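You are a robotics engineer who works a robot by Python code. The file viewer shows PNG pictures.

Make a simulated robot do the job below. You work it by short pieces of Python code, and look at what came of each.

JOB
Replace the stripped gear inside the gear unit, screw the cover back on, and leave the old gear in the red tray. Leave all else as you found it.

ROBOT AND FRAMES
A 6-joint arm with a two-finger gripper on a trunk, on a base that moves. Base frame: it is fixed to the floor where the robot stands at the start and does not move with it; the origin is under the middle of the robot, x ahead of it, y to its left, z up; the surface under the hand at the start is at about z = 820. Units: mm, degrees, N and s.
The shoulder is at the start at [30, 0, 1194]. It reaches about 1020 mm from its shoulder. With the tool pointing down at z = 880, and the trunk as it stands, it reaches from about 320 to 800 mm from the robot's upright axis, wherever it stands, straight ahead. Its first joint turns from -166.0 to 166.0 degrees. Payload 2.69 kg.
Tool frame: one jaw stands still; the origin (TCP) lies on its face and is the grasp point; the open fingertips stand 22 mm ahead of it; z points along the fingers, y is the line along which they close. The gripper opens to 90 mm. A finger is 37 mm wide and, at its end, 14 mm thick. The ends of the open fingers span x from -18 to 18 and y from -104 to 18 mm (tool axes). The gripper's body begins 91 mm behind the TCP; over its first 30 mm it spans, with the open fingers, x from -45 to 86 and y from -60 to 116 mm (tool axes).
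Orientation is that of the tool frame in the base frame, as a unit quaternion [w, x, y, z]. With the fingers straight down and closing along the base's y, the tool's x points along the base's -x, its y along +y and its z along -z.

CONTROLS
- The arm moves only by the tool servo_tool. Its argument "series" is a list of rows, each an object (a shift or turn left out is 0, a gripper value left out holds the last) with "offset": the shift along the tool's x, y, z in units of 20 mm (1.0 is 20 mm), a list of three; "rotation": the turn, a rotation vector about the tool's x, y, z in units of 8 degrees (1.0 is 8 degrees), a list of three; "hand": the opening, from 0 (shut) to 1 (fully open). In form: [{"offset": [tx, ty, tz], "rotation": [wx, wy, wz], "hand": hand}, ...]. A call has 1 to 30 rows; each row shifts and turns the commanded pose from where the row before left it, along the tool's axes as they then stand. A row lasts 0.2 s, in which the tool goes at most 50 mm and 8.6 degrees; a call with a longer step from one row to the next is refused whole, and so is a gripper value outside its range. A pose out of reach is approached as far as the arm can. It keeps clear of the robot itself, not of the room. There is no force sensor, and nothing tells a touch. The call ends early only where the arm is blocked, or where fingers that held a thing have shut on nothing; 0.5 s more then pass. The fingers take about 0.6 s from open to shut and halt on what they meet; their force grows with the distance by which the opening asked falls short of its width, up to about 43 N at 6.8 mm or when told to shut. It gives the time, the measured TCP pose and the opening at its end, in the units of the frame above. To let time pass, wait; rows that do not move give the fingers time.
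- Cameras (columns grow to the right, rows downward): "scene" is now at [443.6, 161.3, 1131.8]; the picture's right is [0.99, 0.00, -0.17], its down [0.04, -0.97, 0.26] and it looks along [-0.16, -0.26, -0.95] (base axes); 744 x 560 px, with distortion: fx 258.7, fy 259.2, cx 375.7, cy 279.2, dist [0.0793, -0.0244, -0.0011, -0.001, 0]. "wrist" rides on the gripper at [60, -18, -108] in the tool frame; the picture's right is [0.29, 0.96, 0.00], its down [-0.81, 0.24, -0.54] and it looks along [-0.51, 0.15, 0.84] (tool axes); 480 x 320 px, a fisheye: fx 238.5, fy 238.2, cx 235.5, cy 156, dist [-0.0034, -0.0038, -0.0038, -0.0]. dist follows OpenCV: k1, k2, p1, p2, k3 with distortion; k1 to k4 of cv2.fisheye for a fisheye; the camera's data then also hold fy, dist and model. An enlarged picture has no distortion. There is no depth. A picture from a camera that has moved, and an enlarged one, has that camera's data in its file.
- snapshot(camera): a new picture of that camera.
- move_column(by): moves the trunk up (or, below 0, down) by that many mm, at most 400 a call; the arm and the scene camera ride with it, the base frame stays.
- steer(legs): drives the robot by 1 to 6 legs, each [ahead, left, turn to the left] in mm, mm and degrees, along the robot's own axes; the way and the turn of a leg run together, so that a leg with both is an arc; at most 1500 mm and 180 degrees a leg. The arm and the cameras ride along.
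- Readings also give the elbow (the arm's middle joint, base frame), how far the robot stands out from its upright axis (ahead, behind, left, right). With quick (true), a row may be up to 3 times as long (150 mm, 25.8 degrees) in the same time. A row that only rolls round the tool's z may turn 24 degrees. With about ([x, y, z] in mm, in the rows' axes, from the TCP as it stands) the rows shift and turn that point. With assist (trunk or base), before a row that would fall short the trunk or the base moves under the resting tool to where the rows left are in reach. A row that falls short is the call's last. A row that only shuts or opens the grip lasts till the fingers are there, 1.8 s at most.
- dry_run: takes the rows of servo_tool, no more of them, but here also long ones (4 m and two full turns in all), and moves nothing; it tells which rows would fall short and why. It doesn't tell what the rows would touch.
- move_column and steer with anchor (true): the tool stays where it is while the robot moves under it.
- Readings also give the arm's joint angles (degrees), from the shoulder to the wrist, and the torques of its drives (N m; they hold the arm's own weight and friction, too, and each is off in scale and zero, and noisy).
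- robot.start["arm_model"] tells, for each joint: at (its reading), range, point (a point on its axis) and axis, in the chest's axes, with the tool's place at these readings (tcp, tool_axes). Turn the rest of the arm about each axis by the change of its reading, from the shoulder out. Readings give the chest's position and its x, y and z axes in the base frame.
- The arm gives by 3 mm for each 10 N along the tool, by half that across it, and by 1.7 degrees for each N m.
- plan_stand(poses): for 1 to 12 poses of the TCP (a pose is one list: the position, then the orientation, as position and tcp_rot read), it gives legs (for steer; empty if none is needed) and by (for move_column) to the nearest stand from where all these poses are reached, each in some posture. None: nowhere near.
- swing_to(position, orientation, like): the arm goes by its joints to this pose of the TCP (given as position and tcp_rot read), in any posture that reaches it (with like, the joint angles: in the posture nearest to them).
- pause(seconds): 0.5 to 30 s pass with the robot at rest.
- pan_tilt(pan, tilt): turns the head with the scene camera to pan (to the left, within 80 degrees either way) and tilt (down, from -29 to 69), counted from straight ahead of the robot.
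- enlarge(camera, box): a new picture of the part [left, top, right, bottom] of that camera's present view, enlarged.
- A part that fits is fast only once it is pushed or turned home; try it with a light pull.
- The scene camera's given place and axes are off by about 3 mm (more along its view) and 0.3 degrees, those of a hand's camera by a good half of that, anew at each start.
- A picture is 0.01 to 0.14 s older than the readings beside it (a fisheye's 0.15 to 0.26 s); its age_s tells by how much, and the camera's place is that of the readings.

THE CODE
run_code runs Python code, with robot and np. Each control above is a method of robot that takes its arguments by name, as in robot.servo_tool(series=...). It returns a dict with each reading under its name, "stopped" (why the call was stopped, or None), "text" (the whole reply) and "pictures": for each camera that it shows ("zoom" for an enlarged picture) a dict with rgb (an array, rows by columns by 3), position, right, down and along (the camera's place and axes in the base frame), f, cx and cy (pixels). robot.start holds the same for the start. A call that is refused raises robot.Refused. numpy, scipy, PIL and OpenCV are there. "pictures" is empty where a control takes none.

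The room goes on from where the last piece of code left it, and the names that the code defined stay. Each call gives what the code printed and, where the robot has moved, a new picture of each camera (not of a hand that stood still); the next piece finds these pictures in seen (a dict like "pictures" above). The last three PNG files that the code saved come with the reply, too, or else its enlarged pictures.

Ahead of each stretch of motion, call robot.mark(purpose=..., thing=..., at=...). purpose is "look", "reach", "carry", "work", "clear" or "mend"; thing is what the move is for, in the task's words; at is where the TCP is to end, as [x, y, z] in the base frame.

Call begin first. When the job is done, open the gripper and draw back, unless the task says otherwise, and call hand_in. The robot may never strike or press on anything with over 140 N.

Request:
begin()

```text
The code runs in /workdir/runs/start0.
time_s: 0.0
position: [459.2, 70.5, 1061.7]
tcp_rot: [0.0, 0.0, 1.0, 0.0]
finger_gap: 90.2
joint angles: [-9.3, 18.3, 0.0, 122.6, 0.0, 39.0, 9.4]
joint torques: [0.9, -18.6, -0.36, -7.6, 0.11, -0.17, 0.18]
elbow: [194.1, 29.1, 1564.5]
trunk travel left (down, up): [-262.0, 278.0]
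robot x, y, heading: [0.5, -2.8, 0.2]
stands out: [514.0, 270.0, 270.0, 270.0]
chest position: [2.6, -0.8, 1193.1]
chest axes: [[1.0, 0.0, -0.0025], [0.0, 1.0, -0.0003], [0.0025, 0.0003, 1.0]]
head pan, tilt: [9.5, 15.0]
at 0 s; pictures: scene, wrist
```

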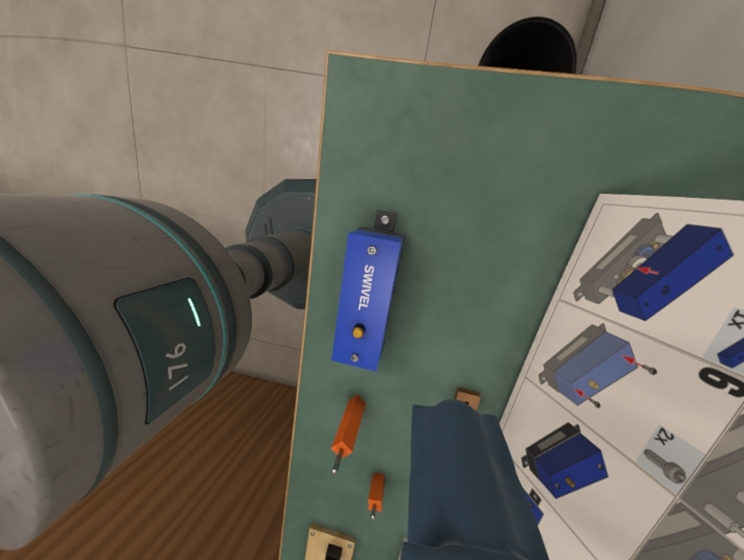

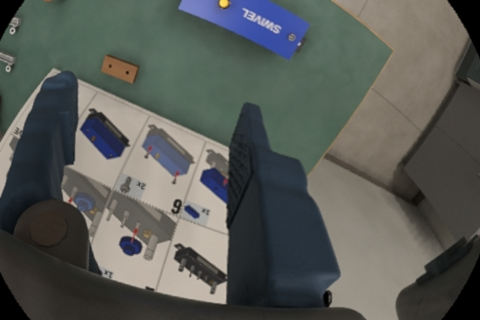

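```python
import json
s=robot.start
for k,v in s.items():
    if k not in('pictures',): print(k, v)
for c,p in s['pictures'].items():
    print(c,{k:(v if k!='rgb' else v.shape) for k,v in p.items()})
print([m for m in dir(robot) if not m.startswith('_')])
```

```text
stopped None
text time_s: 0.0
position: [459.2, 70.5, 1061.7]
tcp_rot: [0.0, 0.0, 1.0, 0.0]
finger_gap: 90.2
joint angles: [-9.3, 18.3, 0.0, 122.6, 0.0, 39.0, 9.4]
joint torques: [0.9, -18.6, -0.36, -7.6, 0.11, -0.17, 0.18]
elbow: [194.1, 29.1, 1564.5]
trunk travel left (down, up): [-262.0, 278.0]
robot x, y, heading: [0.5, -2.8, 0.2]
stands out: [514.0, 270.0, 270.0, 270.0]
chest position: [2.6, -0.8, 1193.1]
chest axes: [[1.0, 0.0, -0.0025], [0.0, 1.0, -0.0003], [0.0025, 0.0003, 1.0]]
head pan, tilt: [9.5, 15.0]
time_s 0.0
position [459.2, 70.5, 1061.7]
tcp_rot [0.0, 0.0, 1.0, 0.0]
finger_gap 90.2
joint angles [-9.3, 18.3, 0.0, 122.6, 0.0, 39.0, 9.4]
joint torques [0.9, -18.6, -0.36, -7.6, 0.11, -0.17, 0.18]
elbow [194.1, 29.1, 1564.5]
trunk travel left (down, up) [-262.0, 278.0]
robot x, y, heading [0.5, -2.8, 0.2]
stands out [514.0, 270.0, 270.0, 270.0]
chest position [2.6, -0.8, 1193.1]
chest axes [[1.0, 0.0, -0.0025], [0.0, 1.0, -0.0003], [0.0025, 0.0003, 1.0]]
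head pan, tilt [9.5, 15.0]
arm_model {'at': [-9.34, 18.32, 0.0, 122.59, -0.03, 39.01, 9.36], 'range': [[-164.0, 164.0], [-84.0, 118.0], [0.0, 0.0], [2.0, 147.0], [-164.0, 164.0], [-115.0, 115.0], [-172.0, 172.0]], 'point': [[27.5, -0.3, -172.4], [27.1, -0.4, 0.7], [64.5, 5.8, 116.3], [189.0, 26.3, 373.8], [294.0, 43.5, 306.0], [452.9, 69.6, 108.8], [453.1, 69.7, 38.8]], 'axis': [[0.0025, 0.0003, -1.0], [-0.1623, 0.9867, -0.0001], [0.0, 0.0, 0.0], [-0.1623, 0.9867, -0.0001], [0.6241, 0.1026, -0.7745], [-0.1626, 0.9867, -0.0004], [0.004, 0.0003, -1.0]], 'slides': [False, False, False, False, False, False, False], 'tcp': [453.8, 69.7, -129.2], 'tool_axes': [[-1.0, 0.0, -0.004], [0.0, 1.0, 0.0003], [0.004, 0.0003, -1.0]]}
scene {'position': array([ 443.6,  161.3, 1131.8]), 'right': array([ 0.986 ,  0.    , -0.1668]), 'down': array([ 0.0432, -0.9659,  0.2554]), 'along': array([-0.1612, -0.259 , -0.9523]), 'f': 258.7, 'cx': 375.7, 'cy': 279.2, 'fy': 259.2, 'dist': array([ 0.0793, -0.0244, -0.0011, -0.001 ,  0.    ]), 'model': 'radial', 'age_s': 0.04, 'rgb': (560, 744, 3)}
wrist {'position': array([ 399.9,   51.5, 1170.9]), 'right': array([-0.2891,  0.9573, -0.0014]), 'down': array([0.8079, 0.2448, 0.5361]), 'along': array([ 0.5135,  0.1538, -0.8441]), 'f': 238.5, 'cx': 235.5, 'cy': 156.0, 'fy': 238.2, 'dist': array([-0.0034, -0.0038, -0.0038, -0.    ]), 'model': 'fisheye', 'age_s': 0.229, 'rgb': (320, 480, 3)}
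['Refused', 'start']
at 0 s; pictures: none, as the robot has not moved
```

```python
from PIL import Image
import cv2
def save(p,name,scale=1):
    im=Image.fromarray(p['rgb'] if isinstance(p,dict) else p)
    if scale!=1: im=im.resize((int(im.width*scale),int(im.height*scale)),Image.LANCZOS)
    im.save(name)
def zoom(cam,box,name=None):
    r=robot.enlarge(camera=cam,box=box)
    p=r['pictures']['zoom']
    if name: save(p,name)
    return p
z1=zoom('scene',[490,180,744,400],'z1.png')
z2=zoom('scene',[490,360,744,560],'z2.png')
z3=zoom('scene',[290,190,450,390],'z3.png')
print({k:(v if k!='rgb' else v.shape) for k,v in z1.items()})
```

```text
{'position': array([ 443.6,  161.3, 1131.8]), 'right': array([ 0.986 ,  0.    , -0.1668]), 'down': array([ 0.0432, -0.9659,  0.2554]), 'along': array([-0.1612, -0.259 , -0.9523]), 'f': 681.5, 'cx': -234.6, 'cy': 254.4, 'age_s': 0.04, 'rgb': (564, 744, 3)}
at 0 s; pictures: z1.png, z2.png, z3.png
```

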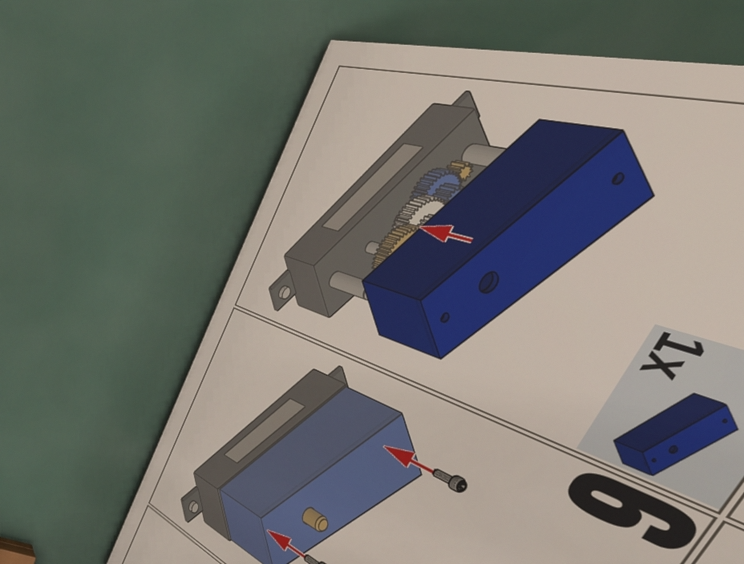

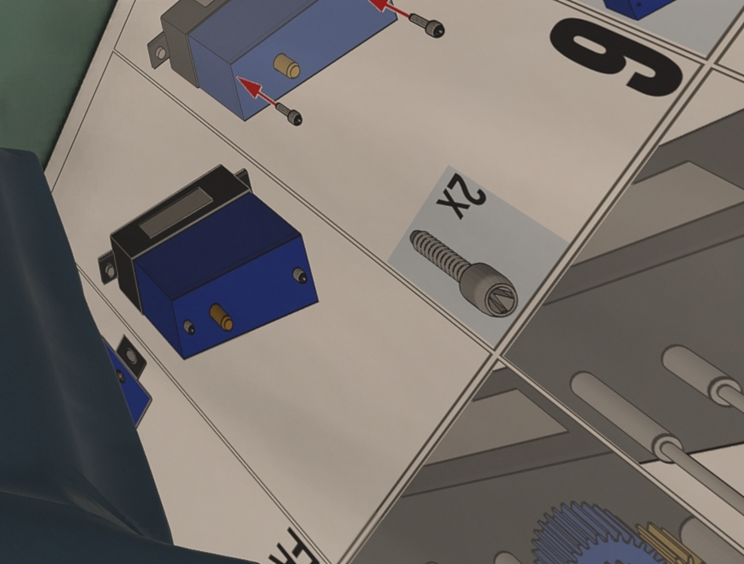

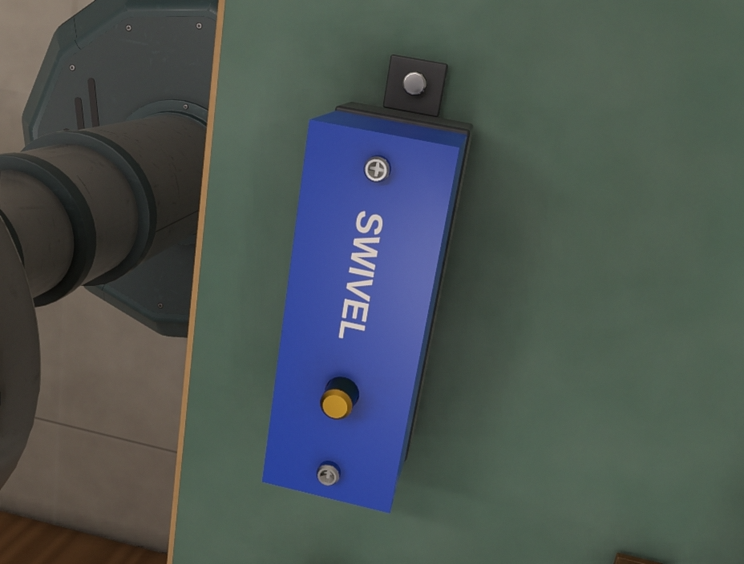

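```python
robot.mark(purpose='look',thing='bench with tray, tools and spare gears',at=[459.2,70.5,1061.7])
r=robot.pan_tilt(pan=0,tilt=42)
print(r['text'])
for c,p in r['pictures'].items():
    print(c,{k:(v if k!='rgb' else v.shape) for k,v in p.items()})
```

```text
time_s: 1.3
position: [459.4, 70.9, 1061.6]
tcp_rot: [0.0, 0.0, 1.0, 0.0]
finger_gap: 90.2
joint angles: [-9.4, 18.4, 0.0, 122.5, 0.0, 39.1, 9.4]
joint torques: [1.34, -18.09, 0.12, -7.57, -0.04, -0.17, 0.15]
elbow: [194.1, 29.1, 1564.5]
trunk travel left (down, up): [-262.0, 278.0]
robot x, y, heading: [0.5, -2.8, 0.2]
stands out: [515.0, 270.0, 270.0, 270.0]
chest position: [2.6, -0.8, 1193.1]
chest axes: [[1.0, 0.0, -0.0025], [0.0, 1.0, -0.0003], [0.0025, 0.0003, 1.0]]
head pan, tilt: [0.1, 42.0]
at 1 s; pictures: scene, wrist
```

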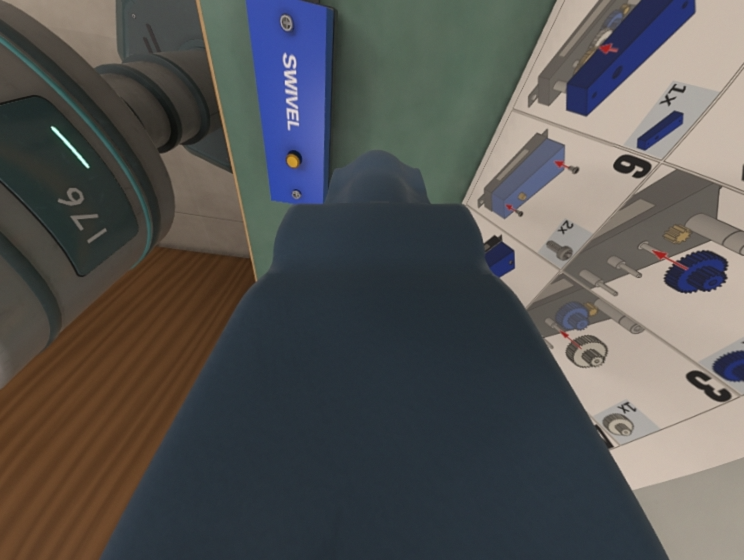

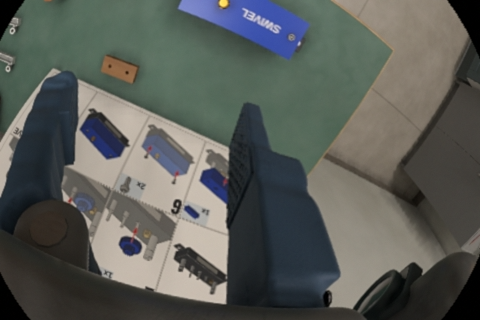

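```python
for c,p in seen.items():
    print(c,{k:(v if k!='rgb' else v.shape) for k,v in p.items()})
z1=zoom('scene',[500,140,744,460],'z1.png')
z2=zoom('wrist',[0,0,200,150],'z2.png')
z3=zoom('wrist',[40,80,260,310],'z3.png')
```

```text
scene {'position': array([ 459.1,  119.2, 1140.1]), 'right': array([ 1.    ,  0.    , -0.0037]), 'down': array([ 0.0025, -0.743 ,  0.6693]), 'along': array([-0.0028, -0.6693, -0.743 ]), 'f': 258.7, 'cx': 375.7, 'cy': 279.2, 'fy': 259.2, 'dist': array([ 0.0793, -0.0244, -0.0011, -0.001 ,  0.    ]), 'model': 'radial', 'age_s': 0.023, 'rgb': (560, 744, 3)}
wrist {'position': array([ 400.1,   51.9, 1170.8]), 'right': array([-0.2891,  0.9573, -0.0014]), 'down': array([0.8084, 0.245 , 0.5352]), 'along': array([ 0.5127,  0.1536, -0.8447]), 'f': 238.5, 'cx': 235.5, 'cy': 156.0, 'fy': 238.2, 'dist': array([-0.0034, -0.0038, -0.0038, -0.    ]), 'model': 'fisheye', 'age_s': 0.245, 'rgb': (320, 480, 3)}
at 1 s; pictures: z1.png, z2.png, z3.png
```

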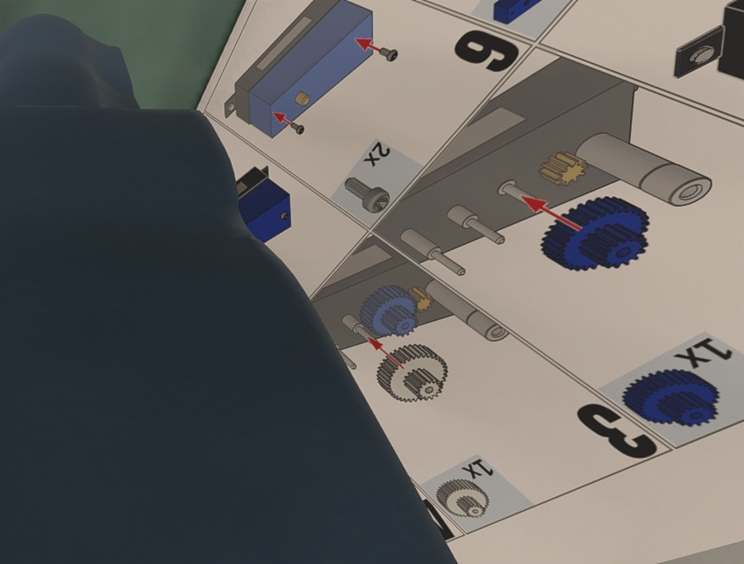

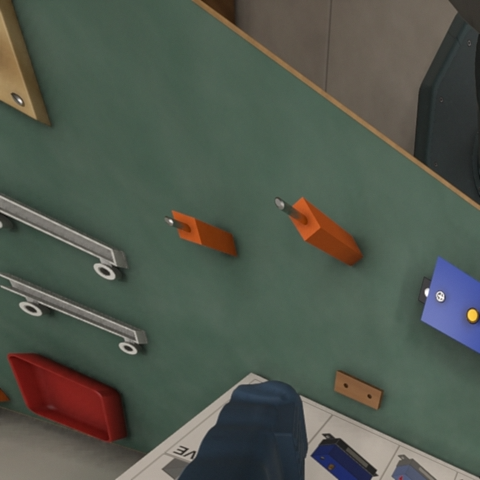

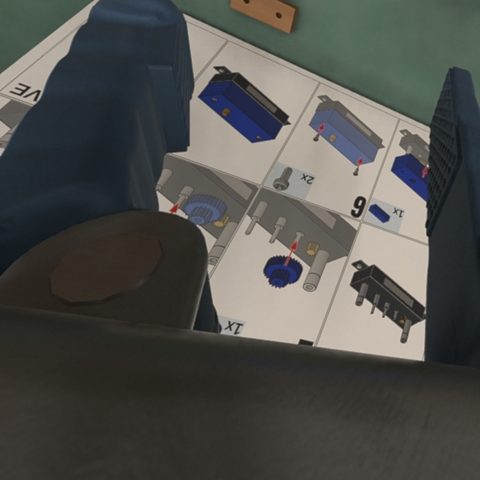

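```python
z1=zoom('wrist',[0,0,70,100],'z1.png')
z2=zoom('wrist',[20,0,120,40],'z2.png')
z3=zoom('wrist',[80,30,160,110],'z3.png')
for z in (z1,z2,z3): print({k:(v if k!='rgb' else v.shape) for k,v in z.items()})
```

```text
{'position': array([ 400.1,   51.9, 1170.8]), 'right': array([-0.2891,  0.9573, -0.0014]), 'down': array([0.8084, 0.245 , 0.5352]), 'along': array([ 0.5127,  0.1536, -0.8447]), 'f': 258.9, 'cx': 554.9, 'cy': 554.9, 'age_s': 0.245, 'rgb': (480, 480, 3)}
{'position': array([ 400.1,   51.9, 1170.8]), 'right': array([-0.2891,  0.9573, -0.0014]), 'down': array([0.8084, 0.245 , 0.5352]), 'along': array([ 0.5127,  0.1536, -0.8447]), 'f': 306.9, 'cx': 657.9, 'cy': 657.9, 'age_s': 0.245, 'rgb': (480, 480, 3)}
{'position': array([ 400.1,   51.9, 1170.8]), 'right': array([-0.2891,  0.9573, -0.0014]), 'down': array([0.8084, 0.245 , 0.5352]), 'along': array([ 0.5127,  0.1536, -0.8447]), 'f': 886.1, 'cx': 774.2, 'cy': 643.9, 'age_s': 0.245, 'rgb': (480, 480, 3)}
at 1 s; pictures: z1.png, z2.png, z3.png
```

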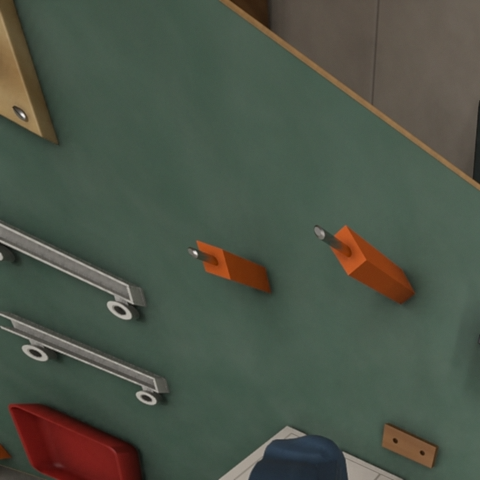

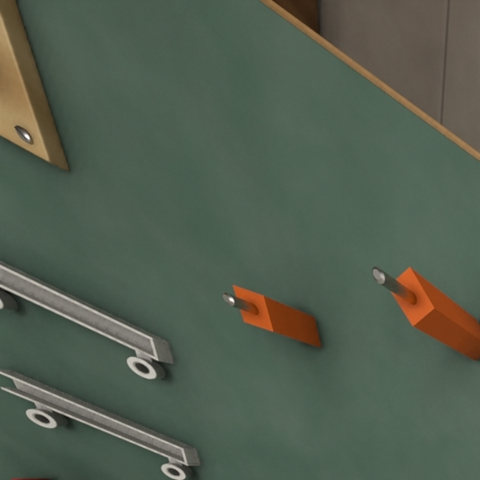

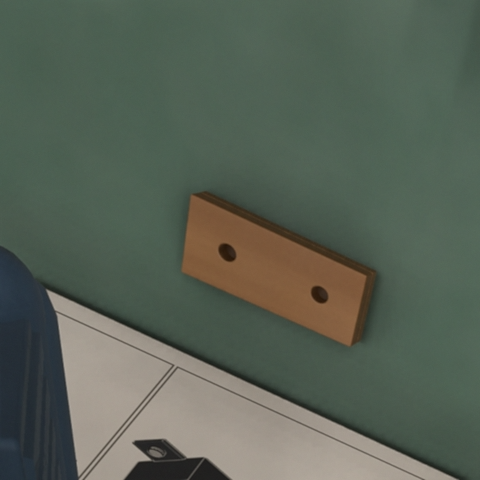

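```python
from scipy.spatial.transform import Rotation as Rot
np.set_printoptions(precision=2,suppress=True)
def ray(p,u,v):
    K=np.array([[p['f'],0,p['cx']],[0,p.get('fy',p['f']),p['cy']],[0,0,1.]])
    pt=np.array([[[u,v]]],float)
    if 'dist' in p and p.get('model')=='fisheye':
        x,y=cv2.fisheye.undistortPoints(pt,K,np.array(p['dist'],float))[0,0]
    elif 'dist' in p:
        x,y=cv2.undistortPointsIter(pt,K,np.array(p['dist'],float),None,None,(3,100,1e-9))[0,0]
    else:
        x,y=(u-p['cx'])/p['f'],(v-p['cy'])/p['f']
    d=x*np.array(p['right'])+y*np.array(p['down'])+np.array(p['along'])
    return np.array(p['position'],float),d/np.linalg.norm(d)
def onz(p,u,v,z):
    o,d=ray(p,u,v); return o+d*(z-o[2])/d[2]
def proj(p,X):
    X=np.atleast_2d(np.array(X,float))-np.array(p['position'])
    c=np.stack([X@p['right'],X@p['down'],X@p['along']],1)
    K=np.array([[p['f'],0,p['cx']],[0,p.get('fy',p['f']),p['cy']],[0,0,1.]])
    if 'dist' in p and p.get('model')=='fisheye':
        uv=cv2.fisheye.projectPoints(c[None],np.zeros(3),np.zeros(3),K,np.array(p['dist'],float))[0][0]
    elif 'dist' in p:
        uv=cv2.projectPoints(c,np.zeros(3),np.zeros(3),K,np.array(p['dist'],float))[0][:,0]
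    else:
        uv=c[:,:2]/c[:,2:]*p['f']+[p['cx'],p['cy']]
    return uv if len(uv)>1 else uv[0]
def tri(obs):
    A=np.zeros((3,3));b=np.zeros(3);rs=[ray(*o) for o in obs]
    for o,d in rs:
        M=np.eye(3)-np.outer(d,d);A+=M;b+=M@o
    X=np.linalg.solve(A,b)
    return X,[float(np.linalg.norm(np.cross(X-o,d))) for o,d in rs]
S0=robot.start['pictures']['scene'];W0=robot.start['pictures']['wrist'];S1=seen['scene']
for n,(u,v) in dict(tab=(385,219),post1=(357,400),post2=(377,477),board=(330,530),block=(468,393),sheetL=(600,195),sheetR=(500,420),corner=(328,53),edge=(283,555)).items():
    print(n,onz(S0,u,v,820))
print('screwL',tri([(S0,371,250),(S1,286,22),(W0,292,37)]))
print('screwR',tri([(S0,354,357),(S1,296,194)]))
print('shaft',tri([(S0,358,331),(S1,293,160),(W0,224,3)]))
for n,(u,v) in dict(post1=(400,290),post2=(260,280),board=(58,143),ch1=(140,300),ch2=(165,390),tray=(80,450),block=(410,445)).items():
    print(n,onz(z1,u,v,820))
```

```text
tab [401.96 150.34 820.  ]
post1 [ 363.54 -104.87  820.  ]
post2 [ 393.04 -235.14  820.  ]
board [ 313.87 -359.73  820.  ]
block [513.68 -72.33 820.  ]
sheetL [615.07 171.99 820.  ]
sheetR [ 555.54 -106.24  820.  ]
corner [341.98 311.05 820.  ]
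edge [ 223.42 -440.59  820.  ]
screwL (array([395.54, 122.61, 875.65]), [0.6853301153866015, 1.9493832801942812, 1.3852967588516012])
screwR (array([378.05,   5.74, 886.65]), [0.055259836604652175, 0.05525983660463012])
shaft (array([380.77,  33.05, 877.98]), [0.4816326929052212, 2.1007939125646207, 1.6485862847171484])
post1 [ 364.44 -116.97  820.  ]
post2 [ 396.03 -245.6   820.  ]
board [ 354.82 -377.62  820.  ]
ch1 [ 446.23 -363.54  820.  ]
ch2 [ 528.5  -376.16  820.  ]
tray [ 637.1  -511.79  820.  ]
block [ 508.62 -107.33  820.  ]
at 1 s; pictures: none, as the robot has not moved
```

```python
def q2R(q): return Rot.from_quat([q[1],q[2],q[3],q[0]])
def R2q(R):
    q=R.as_quat(); return [float(q[3]),float(q[0]),float(q[1]),float(q[2])]
R0=q2R([0,0,1,0])
def Rdown(yaw): return Rot.from_euler('z',yaw,degrees=True)*R0
state={'r':r}
def cur():
    r=state['r']; return np.array(r['position'],float),q2R(r['tcp_rot'])
def yaw_of(R): return (R*R0.inv()).as_euler('zyx',degrees=True)
def rows_from(poses,p0,Rs,hands=None):
    rows=[];p=np.array(p0,float);R=Rs
    for i,(pn,Rn) in enumerate(poses):
        row={'offset':[float(x) for x in R.inv().apply(np.array(pn)-p)/20],'rotation':[float(x) for x in (R.inv()*Rn).as_rotvec(degrees=True)/8]}
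        if hands is not None and hands[i] is not None: row['hand']=float(hands[i])
        rows.append(row);p=np.array(pn,float);R=Rn
    return rows
def smooth_path(pts,rad=40):
    pts=[np.array(x,float) for x in pts];out=[pts[0]]
    for i in range(1,len(pts)-1):
        a,b,c=pts[i-1],pts[i],pts[i+1]
        ra=rad[i-1] if hasattr(rad,'__len__') else rad
        la,lc=np.linalg.norm(a-b),np.linalg.norm(c-b)
        if la<1e-6 or lc<1e-6: continue
        A=b+(a-b)/la*min(ra,la*(0.5 if i>1 else 1));C=b+(c-b)/lc*min(ra,lc*(0.5 if i<len(pts)-2 else 1))
        for t in np.linspace(0,1,21): out.append((1-t)**2*A+2*t*(1-t)*b+t*t*C)
    out.append(pts[-1]);out=np.array(out)
    s=np.r_[0,np.cumsum(np.linalg.norm(np.diff(out,axis=0),axis=1))]
    return out,s
def profile(n,ramp=2):
    w=np.array([min(1,(i+0.7)/(ramp+0.7),(n-1-i+0.7)/(ramp+0.7)) for i in range(n)]);return np.cumsum(w)/w.sum()
def plan(pts,R1=None,v=40,w=7.5,rad=40,rwin=(0,1),start=None):
    p0,Rs=start if start else cur()
    R1=Rs if R1 is None else R1
    P,s=smooth_path([p0]+list(pts),rad);L=s[-1]
    rv=(Rs.inv()*R1).as_rotvec(degrees=True);ang=np.linalg.norm(rv)
    for n in range(1,400):
        f=profile(n);d=np.diff(np.r_[0,f]).max()
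        if d*L<=v and d*ang/(rwin[1]-rwin[0])<=w: break
    poses=[]
    for x in f:
        pn=np.array([np.interp(x*L,s,P[:,k]) for k in range(3)]) if L>1e-6 else P[-1]
        poses.append((pn,Rs*Rot.from_rotvec(rv*np.clip((x-rwin[0])/(rwin[1]-rwin[0]),0,1),degrees=True)))
    return poses
def show(r):
    print('t',r['time_s'],'pos',r['position'],'ypr',yaw_of(q2R(r['tcp_rot'])),'gap',r['finger_gap'],'stop',r['stopped']);print('  q',r['joint angles'],'tau',r['joint torques'])
p0,Rs=cur()
poses=plan([[430,-290,1100]],Rdown(-30))
rows=rows_from(poses,p0,Rs);print(len(rows))
print(robot.dry_run(series=rows)['text'])
```

```text
12
every row is in reach
at 1 s; pictures: scene, wrist
```

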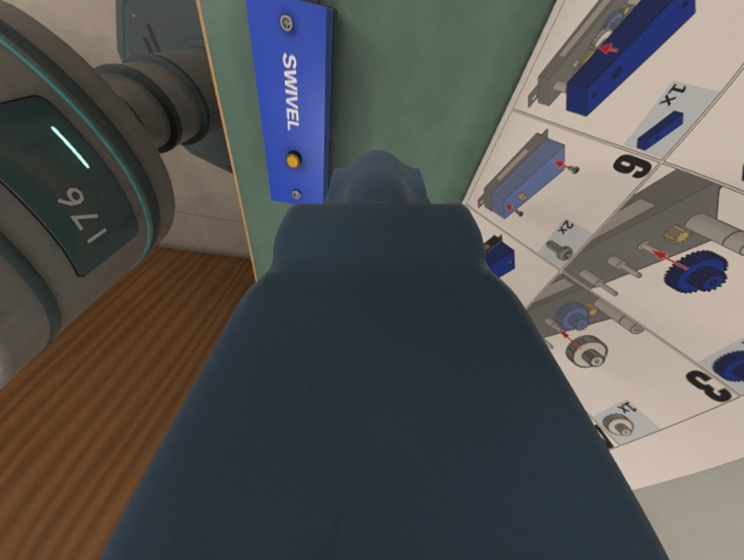

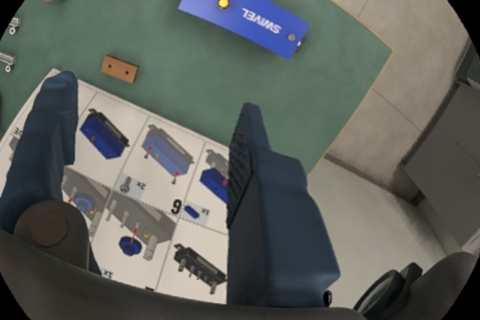

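```python
A_w=zoom('wrist',[170,0,320,70],'z1.png')
A_s=zoom('scene',[230,0,350,215],'z2.png')
A_w2=zoom('wrist',[0,0,40,130],'z3.png')
for z in (A_w,A_s,A_w2): print({k:(v if k!='rgb' else v.shape) for k,v in z.items()})
```

```text
{'position': array([ 400.1,   51.9, 1170.8]), 'right': array([-0.29,  0.96, -0.  ]), 'down': array([0.81, 0.24, 0.54]), 'along': array([ 0.51,  0.15, -0.84]), 'f': 619.4, 'cx': 206.6, 'cy': 609.4, 'age_s': 0.245, 'rgb': (480, 480, 3)}
{'position': array([ 459.1,  119.2, 1140.1]), 'right': array([ 1.,  0., -0.]), 'down': array([ 0.  , -0.74,  0.67]), 'along': array([-0.  , -0.67, -0.74]), 'f': 727.6, 'cx': 605.0, 'cy': 739.5, 'age_s': 0.023, 'rgb': (564, 744, 3)}
{'position': array([ 400.1,   51.9, 1170.8]), 'right': array([-0.29,  0.96, -0.  ]), 'down': array([0.81, 0.24, 0.54]), 'along': array([ 0.51,  0.15, -0.84]), 'f': 240.1, 'cx': 514.6, 'cy': 514.6, 'age_s': 0.245, 'rgb': (480, 480, 3)}
at 1 s; pictures: z1.png, z2.png, z3.png
```

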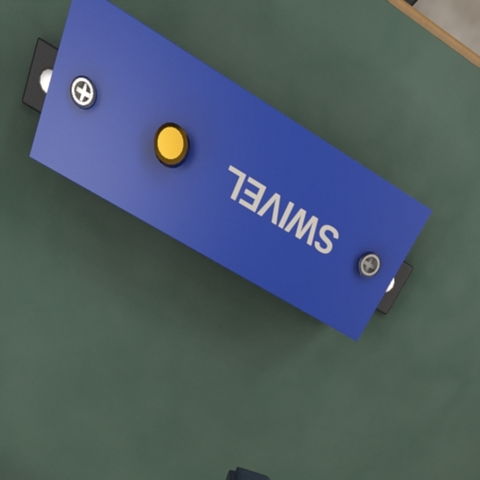

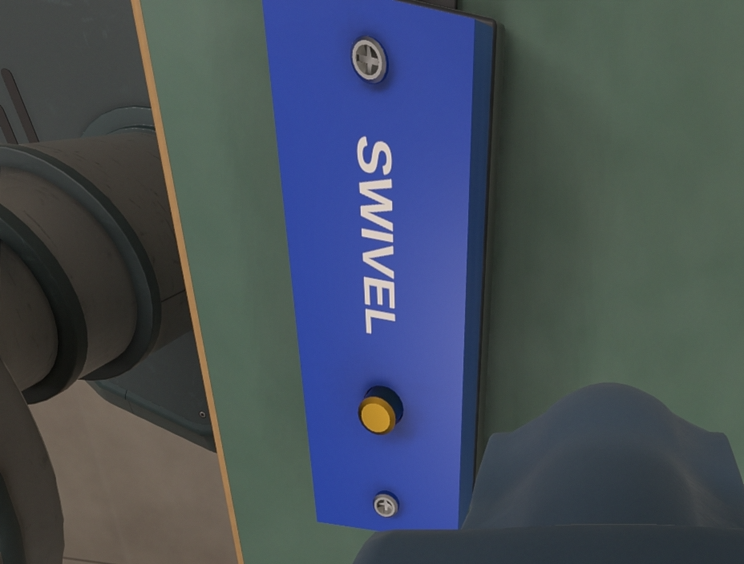

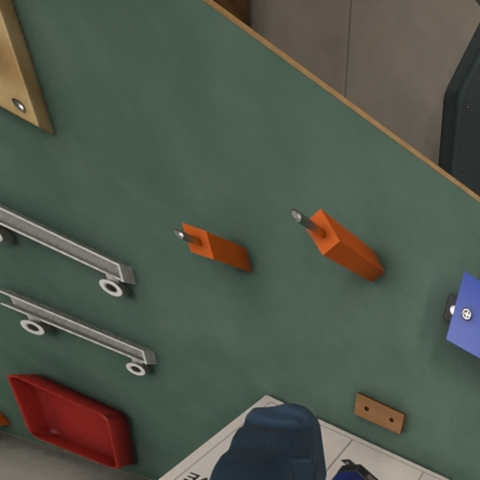

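```python
print('screwL',tri([(A_s,368,60),(A_w,370,264)]))
print('screwR',tri([(A_s,385,506),(A_w,82,92)]))
print('shaft',tri([(A_s,376,416),(A_w,170,141)]))
print('corner',tri([(A_s,474,17),(A_w,358,342)]),tri([(A_s,458,529),(A_w,30,156)]))
def run_rows(rows,**kw):
    for i in range(0,len(rows),30):
        r=robot.servo_tool(series=rows[i:i+30],**kw);state['r']=r
        if r['stopped']: break
    show(r);return r
def go(pts,R1=None,hand=None,hand_at=0.0,v=40,w=7.5,rad=40,rwin=(0,1),dry=False,**kw):
    if np.ndim(pts)==1: pts=[pts]
    p0,Rs=cur();poses=plan(pts,R1,v,w,rad,rwin);n=len(poses)
    hands=[None]*n
    if hand is not None: hands[min(n-1,int(hand_at*n))]=hand/90.
    rows=rows_from(poses,p0,Rs,hands)
    if dry:
        print(n,robot.dry_run(series=rows[:30])['text']);return
    return run_rows(rows,**kw)
robot.mark(purpose='reach',thing='screwdriver',at=[430,-290,1100])
r=go([430,-290,1100],Rdown(-30))
```

```text
screwL (array([395.46, 123.04, 873.22]), [1.3322682702170021, 1.3322682702169588])
screwR (array([374.45,  -3.31, 871.11]), [1.9353073266627432, 1.935307326662818])
shaft (array([379.72,  32.31, 877.19]), [1.6754996252777306, 1.6754996252777103])
corner (array([424.89, 131.17, 872.35]), [1.4893018378788008, 1.4893018378787688]) (array([398.51, -22.37, 853.64]), [3.3631058596067693, 3.3631058596068346])
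t 4.9 pos [429.3, -289.7, 1099.1] ypr [-30.13  -0.03   0.11] gap 90.2 stop None
  q [36.0, 21.1, 0.0, 110.3, 0.2, 48.5, -6.0] tau [1.2, -20.77, -0.97, -8.4, -0.06, -0.19, 0.22]
at 5 s; pictures: scene, wrist
```

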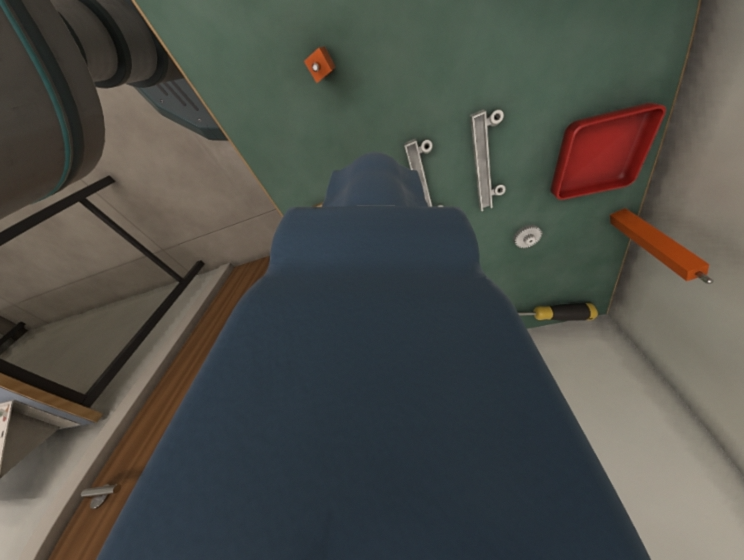

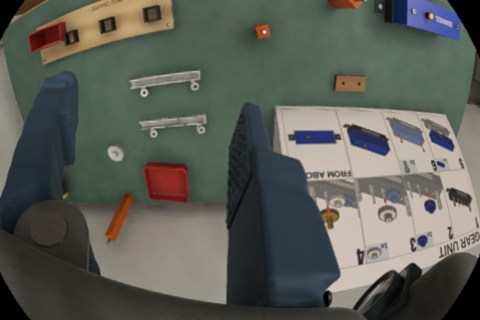

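```python
def caminfo(p):
    P,R=cur()
    print('pos',p['position'],'tool',R.inv().apply(p['position']-P),'along',R.inv().apply(p['along']),'right',R.inv().apply(p['right']))
for c,p in seen.items(): caminfo(p)
S2=seen['scene'];W2=seen['wrist']
B_w1=zoom('wrist',[20,0,190,80],'z1.png')
B_s1=zoom('scene',[490,190,730,350],'z2.png')
B_w2=zoom('wrist',[270,90,480,290],'z3.png')
```

```text
pos [ 453.4 -247.8 1179.2] tool [  0.23  48.49 -80.01] along [ 0.   -0.67  0.74] right [-1. -0.  0.]
pos [ 367.4 -275.5 1209.1] tool [  60.72  -18.58 -110.  ] along [-0.51  0.15  0.84] right [ 0.29  0.96 -0.  ]
at 5 s; pictures: z1.png, z2.png, z3.png
```

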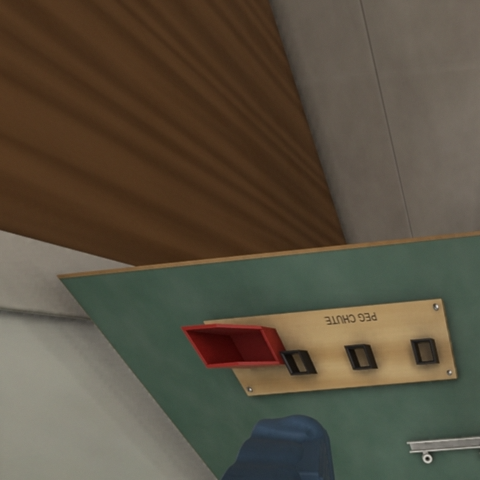

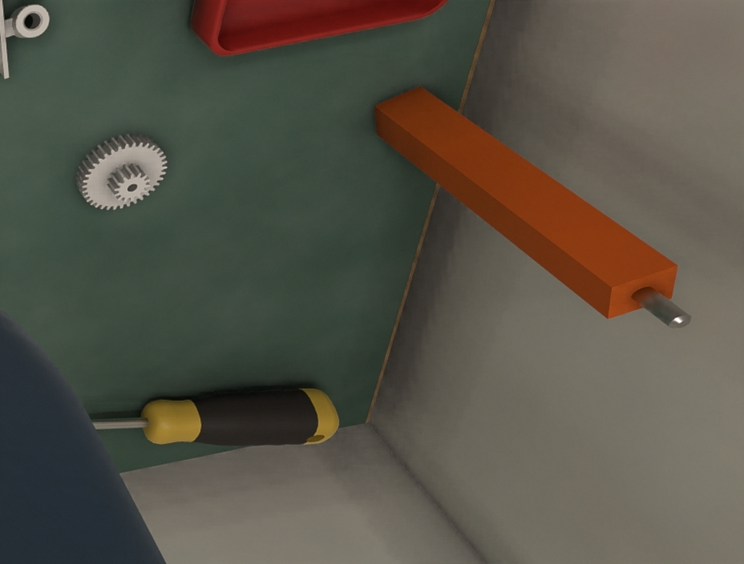

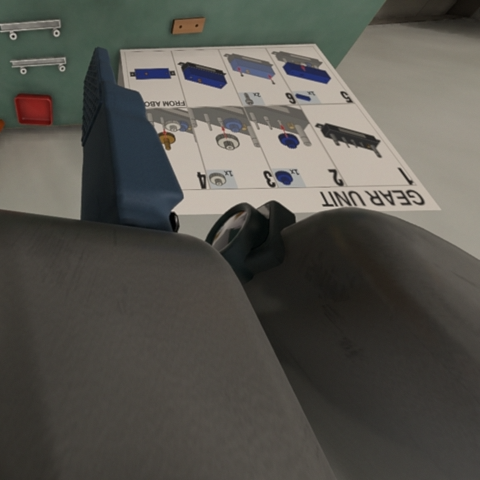

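```python
B_w3=zoom('wrist',[300,165,420,270],'z1.png')
B_w4=zoom('wrist',[50,130,140,220],'z2.png')
B_w5=zoom('wrist',[280,105,400,180],'z3.png')
```

```text
at 5 s; pictures: z1.png, z2.png, z3.png
```

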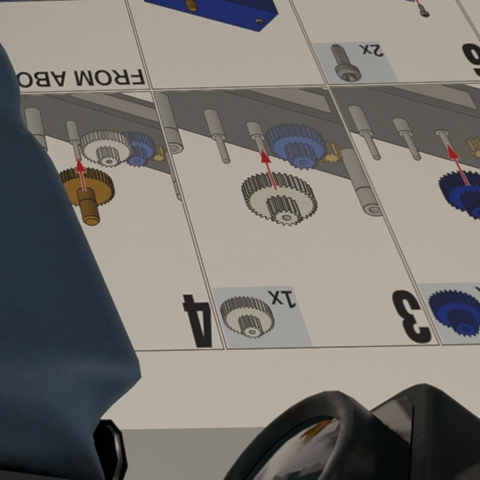

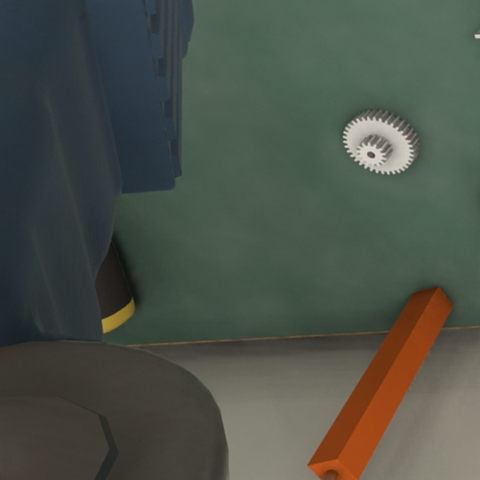

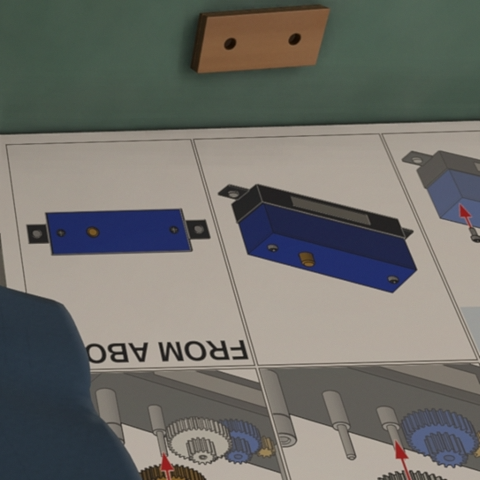

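```python
print('spare top',tri([(B_s1,132,187),(B_w4,371,155)]))
print('peg3 base',tri([(B_s1,422,87),(B_w4,453,305)]), onz(B_s1,400,108,820),onz(B_w4,433,300,820))
print('peg3 top',tri([(B_s1,611,288),(B_w4,338,460)]), tri([(S2,709,281),(W2,108,241)]))
print('driver end',onz(B_s1,338,416,833),'neck',onz(B_s1,143,423,833),'shaft',onz(B_s1,95,425,833))
print('driver width',onz(B_s1,270,391,833),onz(B_s1,270,445,833))
print('holes',onz(B_w5,230,43,830),onz(B_w5,294,39,830))
print('holes tri',tri([(B_w5,230,43),(A_w2,367,409)]),tri([(B_w5,294,39),(A_w2,391,417)]))
print('tray',[onz(S2,u,v,835) for u,v in [(570,124),(664,105),(631,186),(555,198)]])
print('sheet corners',tri([(B_w3,121,49),(A_w2,268,396)]),tri([(B_w3,316,43),(S0,600,195)]))
print('peg2 tip',tri([(S2,316,67),(W2,264,33),(A_w2,179,234),(S0,373,516)]))
print('peg1 tip',tri([(A_w2,296,214),(S0,335,470)]))
print('6',tri([(B_w3,291,98),(S1,632,165),(S0,720,380)]),'3',tri([(B_w3,270,179),(S1,708,386)]))
print('table corner',onz(S2,607,314,820),onz(B_w1,58,276,820),onz(S2,695,20,820))
```

```text
spare top (array([ 551.84, -589.93,  809.64]), [0.8483961504776008, 0.8483961504776316])
peg3 base (array([ 688.28, -615.71,  790.43]), [0.11781729309569493, 0.11781729309595416]) [ 662.08 -595.12  820.  ] [ 658.42 -602.17  820.  ]
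peg3 top (array([ 664.07, -609.25,  935.32]), [0.8071349334768382, 0.8071349334770619]) (array([ 679.89, -628.04,  940.45]), [1.8411802692098367, 1.8411802692096848])
driver end [ 625.16 -802.64  833.  ] neck [ 522.91 -751.    833.  ] shaft [ 497.41 -738.42  833.  ]
driver width [ 591.47 -757.82  833.  ] [ 587.89 -812.48  833.  ]
holes [ 500.28 -114.42  830.  ] [505.77 -83.02 830.  ]
holes tri (array([ 501.39, -116.34,  835.12]), [2.7428916359548814, 2.74289163595493]) (array([504.21, -86.19, 836.4 ]), [0.7289886624980774, 0.7289886624980428])
tray [array([ 604.77, -421.49,  835.  ]), array([ 690.9 , -453.07,  835.  ]), array([ 665.79, -540.25,  835.  ]), array([ 582.48, -508.46,  835.  ])]
sheet corners (array([ 522.4 , -165.8 ,  951.97]), [41.230306815729215, 41.23030681572924]) (array([759.08, 156.24, 678.31]), [61.78448725410785, 61.78448725410802])
peg2 tip (array([ 394.5 , -240.12,  871.97]), [2.6717713889697814, 2.960711590491567, 5.180959479766213, 3.887916701365386])
peg1 tip (array([ 358.15, -128.82,  903.71]), [0.28723389208385847, 0.2872338920837553])
6 (array([729.68,   7.67, 850.56]), [3.86493776574373, 9.657206934454077, 7.321402946731467]) 3 (array([ 685.69,  -84.66, 1008.91]), [38.714602870433346, 38.71460287043359])
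table corner [ 647.33 -840.7   820.  ] [ 155.03 -769.25  820.  ] [ 721.85 -392.34  820.  ]
at 5 s; pictures: none, as the robot has not moved
```

```python
rs=robot.snapshot(camera='wrist');print(rs['text']);print(rs.keys())
rd=robot.dry_run(series=[{}]);print(rd['text'],rd.keys())
for c,p in rd['pictures'].items(): print(c,p['position'],p['right'].tolist(),p['down'].tolist(),p['along'].tolist())
for c,p in r['pictures'].items(): print(c,p['position']);caminfo(p)
print(r['tcp_rot'])
print('door floor',onz(S0,230,373,0),onz(S0,297,385,0),onz(B_w1,270,0,0),onz(B_w1,345,243,0))
for P,yw in [([552,-590,832],-45),([625,-480,840],-40),([570,-775,840],-25)]:
    print(P,robot.plan_stand(poses=[P+R2q(Rdown(yw)),[395,123,890]+R2q(Rdown(0))])['text'])
```

```text
taken
dict_keys(['stopped', 'text', 'taken', 'pictures'])
every row is in reach dict_keys(['stopped', 'text', 'every row is in reach', 'pictures'])
[0.0, 0.26, 0.966, 0.001]
door floor [-561.67 -717.71    0.  ] [-176.42 -753.37    0.  ] [-531.12 -711.63    0.  ] [-130.15 -785.19    0.  ]
[552, -590, 832] legs: [[150.0, -150.0, 0.0]]
by: 100.0
[625, -480, 840] legs: [[150.0, -150.0, 0.0]]
by: 100.0
[570, -775, 840] legs: [[150.0, -300.0, 0.0]]
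by: 100.0
at 5 s; pictures: scene, wrist
```

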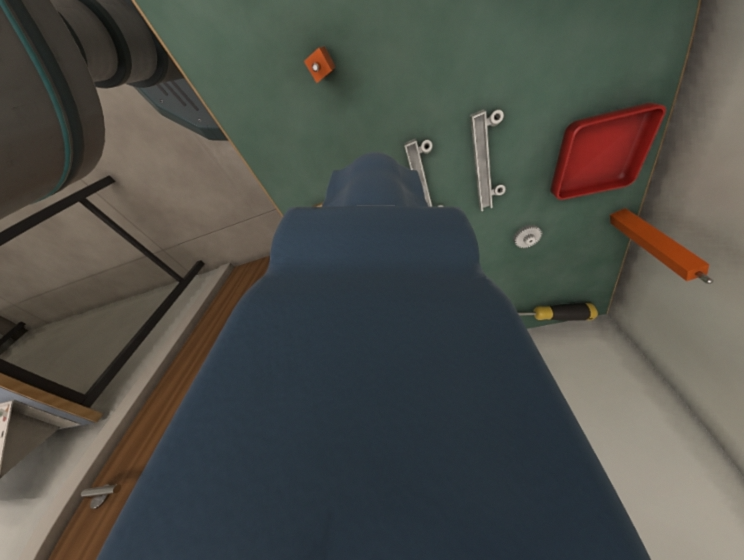

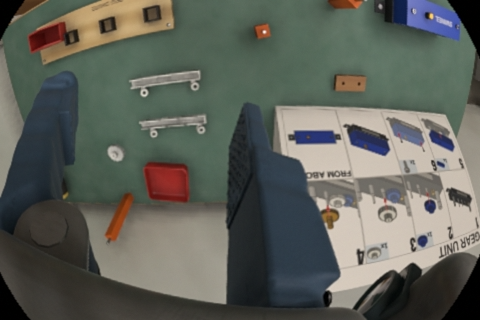

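```python
robot.mark(purpose='look',thing='screwdriver tip',at=[430,-290,1100])
r=run_rows([{'hand':40/90}])
w=robot.snapshot(camera='wrist')['pictures']['wrist'];caminfo(w)
print(proj(w,[[430,-705,833],[625,-802,833]]))
C_w=zoom('wrist',[20,70,100,215],'z1.png')
```

```text
t 6.2 pos [429.7, -289.5, 1099.4] ypr [-30.13  -0.06   0.22] gap 39.5 stop None
  q [36.0, 21.2, 0.0, 110.1, 0.2, 48.7, -6.0] tau [0.93, -20.2, 0.01, -8.14, -0.05, -0.13, 0.18]
pos [ 369.2 -277.1 1210.2] tool [  58.67  -19.21 -110.81] along [-0.51  0.15  0.85] right [0.29 0.96 0.  ]
[[ 49.69 125.47]
 [ 65.9  198.39]]
at 6 s; pictures: scene, wrist, z1.png
```

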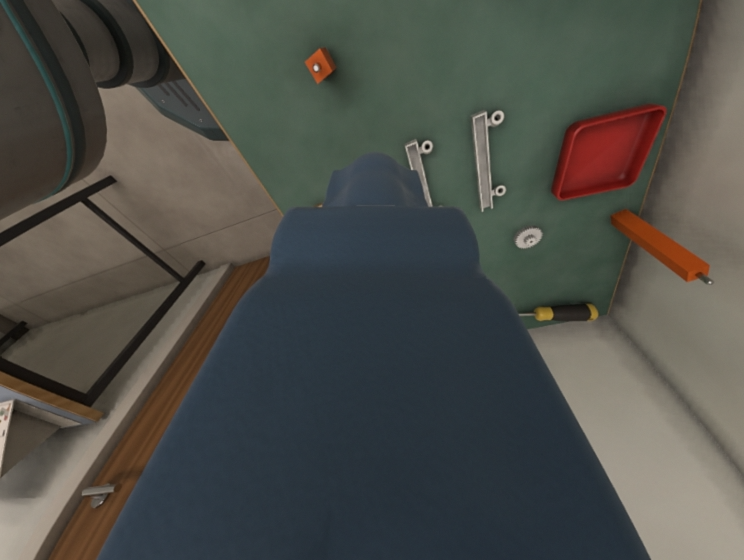

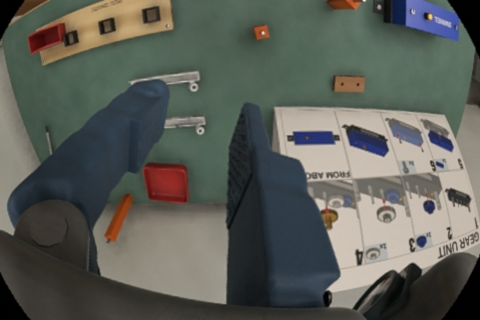

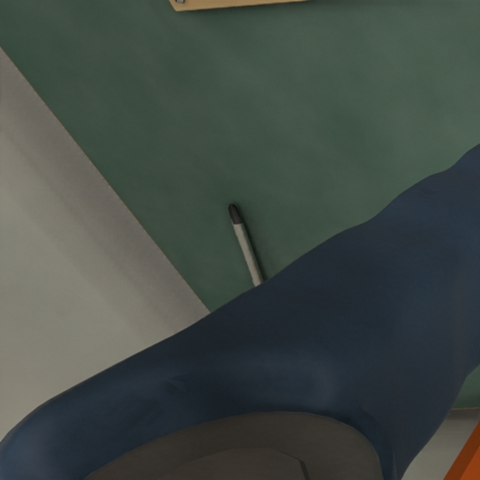

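```python
G_w=zoom('wrist',[90,60,290,240],'z1.png')
G_s=zoom('scene',[300,130,460,250],'z2.png')
G_w2=zoom('wrist',[205,90,285,170],'z3.png')
for z in (G_w,G_s,G_w2): print({k:(v if k!='rgb' else v.shape) for k,v in z.items()})
np.set_printoptions(precision=4)
P,R=cur()
for z in (W0,A_w): print(R0.inv().apply([z['right'],z['down'],z['along']]))
for z in (W2,G_w): print(R.inv().apply([z['right'],z['down'],z['along']]))
np.set_printoptions(precision=2)
```

```text
{'position': array([ 369.2, -277.1, 1210.2]), 'right': array([0.23, 0.97, 0.  ]), 'down': array([ 0.82, -0.2 ,  0.53]), 'along': array([ 0.52, -0.12, -0.85]), 'f': 480.6, 'cx': 361.4, 'cy': 256.6, 'age_s': 0.222, 'rgb': (480, 480, 3)}
{'position': array([ 453.9, -247.8, 1179.4]), 'right': array([ 0.86, -0.5 , -0.01]), 'down': array([-0.37, -0.65,  0.67]), 'along': array([-0.34, -0.57, -0.75]), 'f': 1213.0, 'cx': 351.7, 'cy': 690.6, 'age_s': 0.033, 'rgb': (564, 744, 3)}
{'position': array([ 369.2, -277.1, 1210.2]), 'right': array([0.23, 0.97, 0.  ]), 'down': array([ 0.82, -0.2 ,  0.53]), 'along': array([ 0.52, -0.12, -0.85]), 'f': 1376.3, 'cx': 182.0, 'cy': 397.7, 'age_s': 0.222, 'rgb': (480, 480, 3)}
[[ 0.2891  0.9573  0.0014]
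 [-0.8079  0.2448 -0.5361]
 [-0.5135  0.1538  0.8441]]
[[ 0.2891  0.9573  0.0014]
 [-0.8084  0.245  -0.5352]
 [-0.5127  0.1536  0.8447]]
[[ 0.2876  0.9577  0.001 ]
 [-0.8089  0.2435 -0.5352]
 [-0.5129  0.1531  0.8447]]
[[ 0.2879  0.9577  0.0008]
 [-0.8103  0.2439 -0.5328]
 [-0.5104  0.1527  0.8463]]
at 6 s; pictures: z1.png, z2.png, z3.png
```

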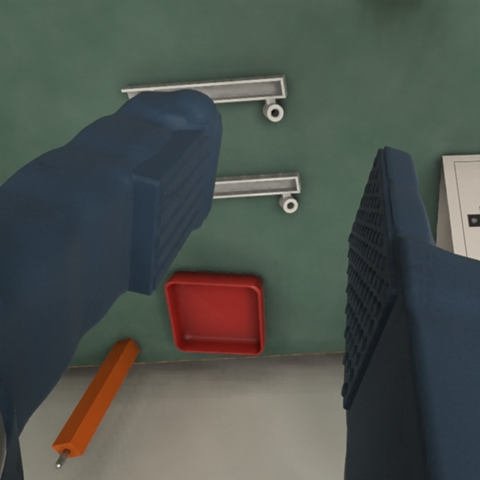

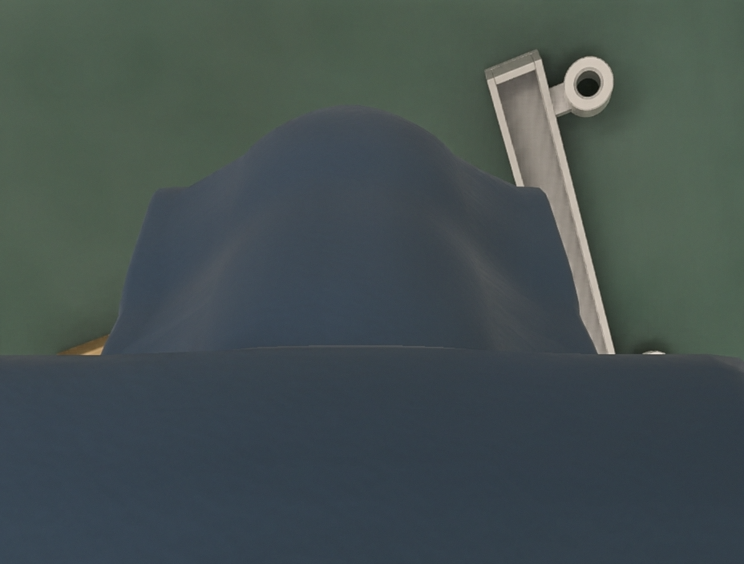

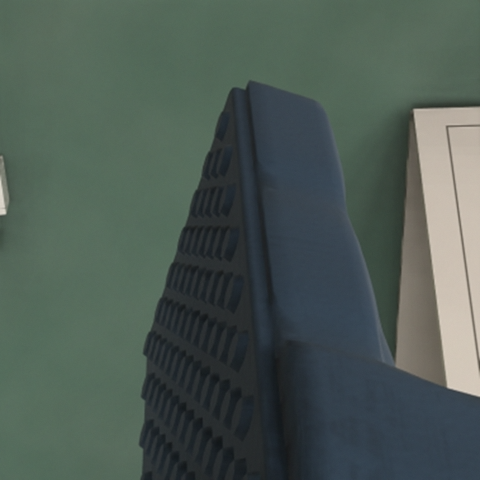

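```python
Wax=np.array([[0.2885,0.9575,0.0012],[-0.8089,0.2443,-0.5348],[-0.5124,0.1533,0.8449]])
U,_,Vt=np.linalg.svd(Wax);Wax=U@Vt
Wpos=np.array([59.7,-18.6,-109.0])
def intool(p,pos=None,ax=None):
    q=dict(p);q['position']=Wpos if pos is None else pos
    q['right'],q['down'],q['along']=Wax if ax is None else ax;return q
def onplane(p,u,v,k,val):
    o,d=ray(p,u,v);return o+d*(val-o[k])/d[k]
g=intool(G_w);g2=intool(G_w2)
for uv in [(380,149),(397,290),(347,240),(345,408),(349,408),(388,147),(408,153),(397,238)]:
    print(uv,[onplane(g,*uv,1,y) for y in (0,1,2)])
print(proj(g,[[0,0,0],[0,0,22],[5,0,22],[-5,0,22],[18,0,0],[-18,0,0],[18,0,-20],[-18,0,-20],[0,14,22],[0,-40,0],[0,-40,22]]))
im=cv2.resize(G_w['rgb'],None,fx=2,fy=2,interpolation=cv2.INTER_CUBIC)
im=np.clip(im.astype(float)*2.2,0,255).astype(np.uint8)
for X in [[0,0,0],[0,0,22],[18,0,22],[-18,0,22],[18,0,0],[-18,0,0],[18,0,-20],[-18,0,-20],[0,14,22],[0,-40,0],[0,-40,22],[18,-40,0],[-18,-40,0]]:
    u,v=proj(g,X)*2;cv2.circle(im,(int(u),int(v)),3,(255,255,0),-1);cv2.putText(im,str(X),(int(u)+4,int(v)),0,0.4,(255,255,0))
save(im,'z1.png')
```

```text
(380, 149) [array([15.81,  0.  , 23.27]), array([13.45,  1.  , 30.38]), array([11.09,  2.  , 37.49])]
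(397, 290) [array([ 17.5 ,   0.  , -46.71]), array([ 15.23,   1.  , -43.36]), array([ 12.97,   2.  , -40.01])]
(347, 240) [array([-19.24,   0.  ,  29.22]), array([-23.48,   1.  ,  36.65]), array([-27.73,   2.  ,  44.09])]
(345, 408) [array([-13.44,   0.  , -45.33]), array([-17.37,   1.  , -41.91]), array([-21.3 ,   2.  , -38.48])]
(349, 408) [array([-10.39,   0.  , -47.8 ]), array([-14.15,   1.  , -44.51]), array([-17.92,   2.  , -41.22])]
(388, 147) [array([21.17,  0.  , 10.44]), array([19.1 ,  1.  , 16.86]), array([17.02,  2.  , 23.28])]
(408, 153) [array([ 29.89,   0.  , -16.68]), array([ 28.29,   1.  , -11.71]), array([26.69,  2.  , -6.75])]
(397, 238) [array([ 19.89,   0.  , -34.03]), array([ 17.75,   1.  , -30.  ]), array([ 15.61,   2.  , -25.96])]
[[364.15 235.69]
 [363.88 199.15]
 [368.82 184.38]
 [359.11 213.4 ]
 [385.82 173.87]
 [345.45 289.04]
 [389.86 211.52]
 [343.06 337.31]
 [407.89 211.23]
 [210.14 195.28]
 [230.61 162.56]]
at 6 s; pictures: z1.png
```

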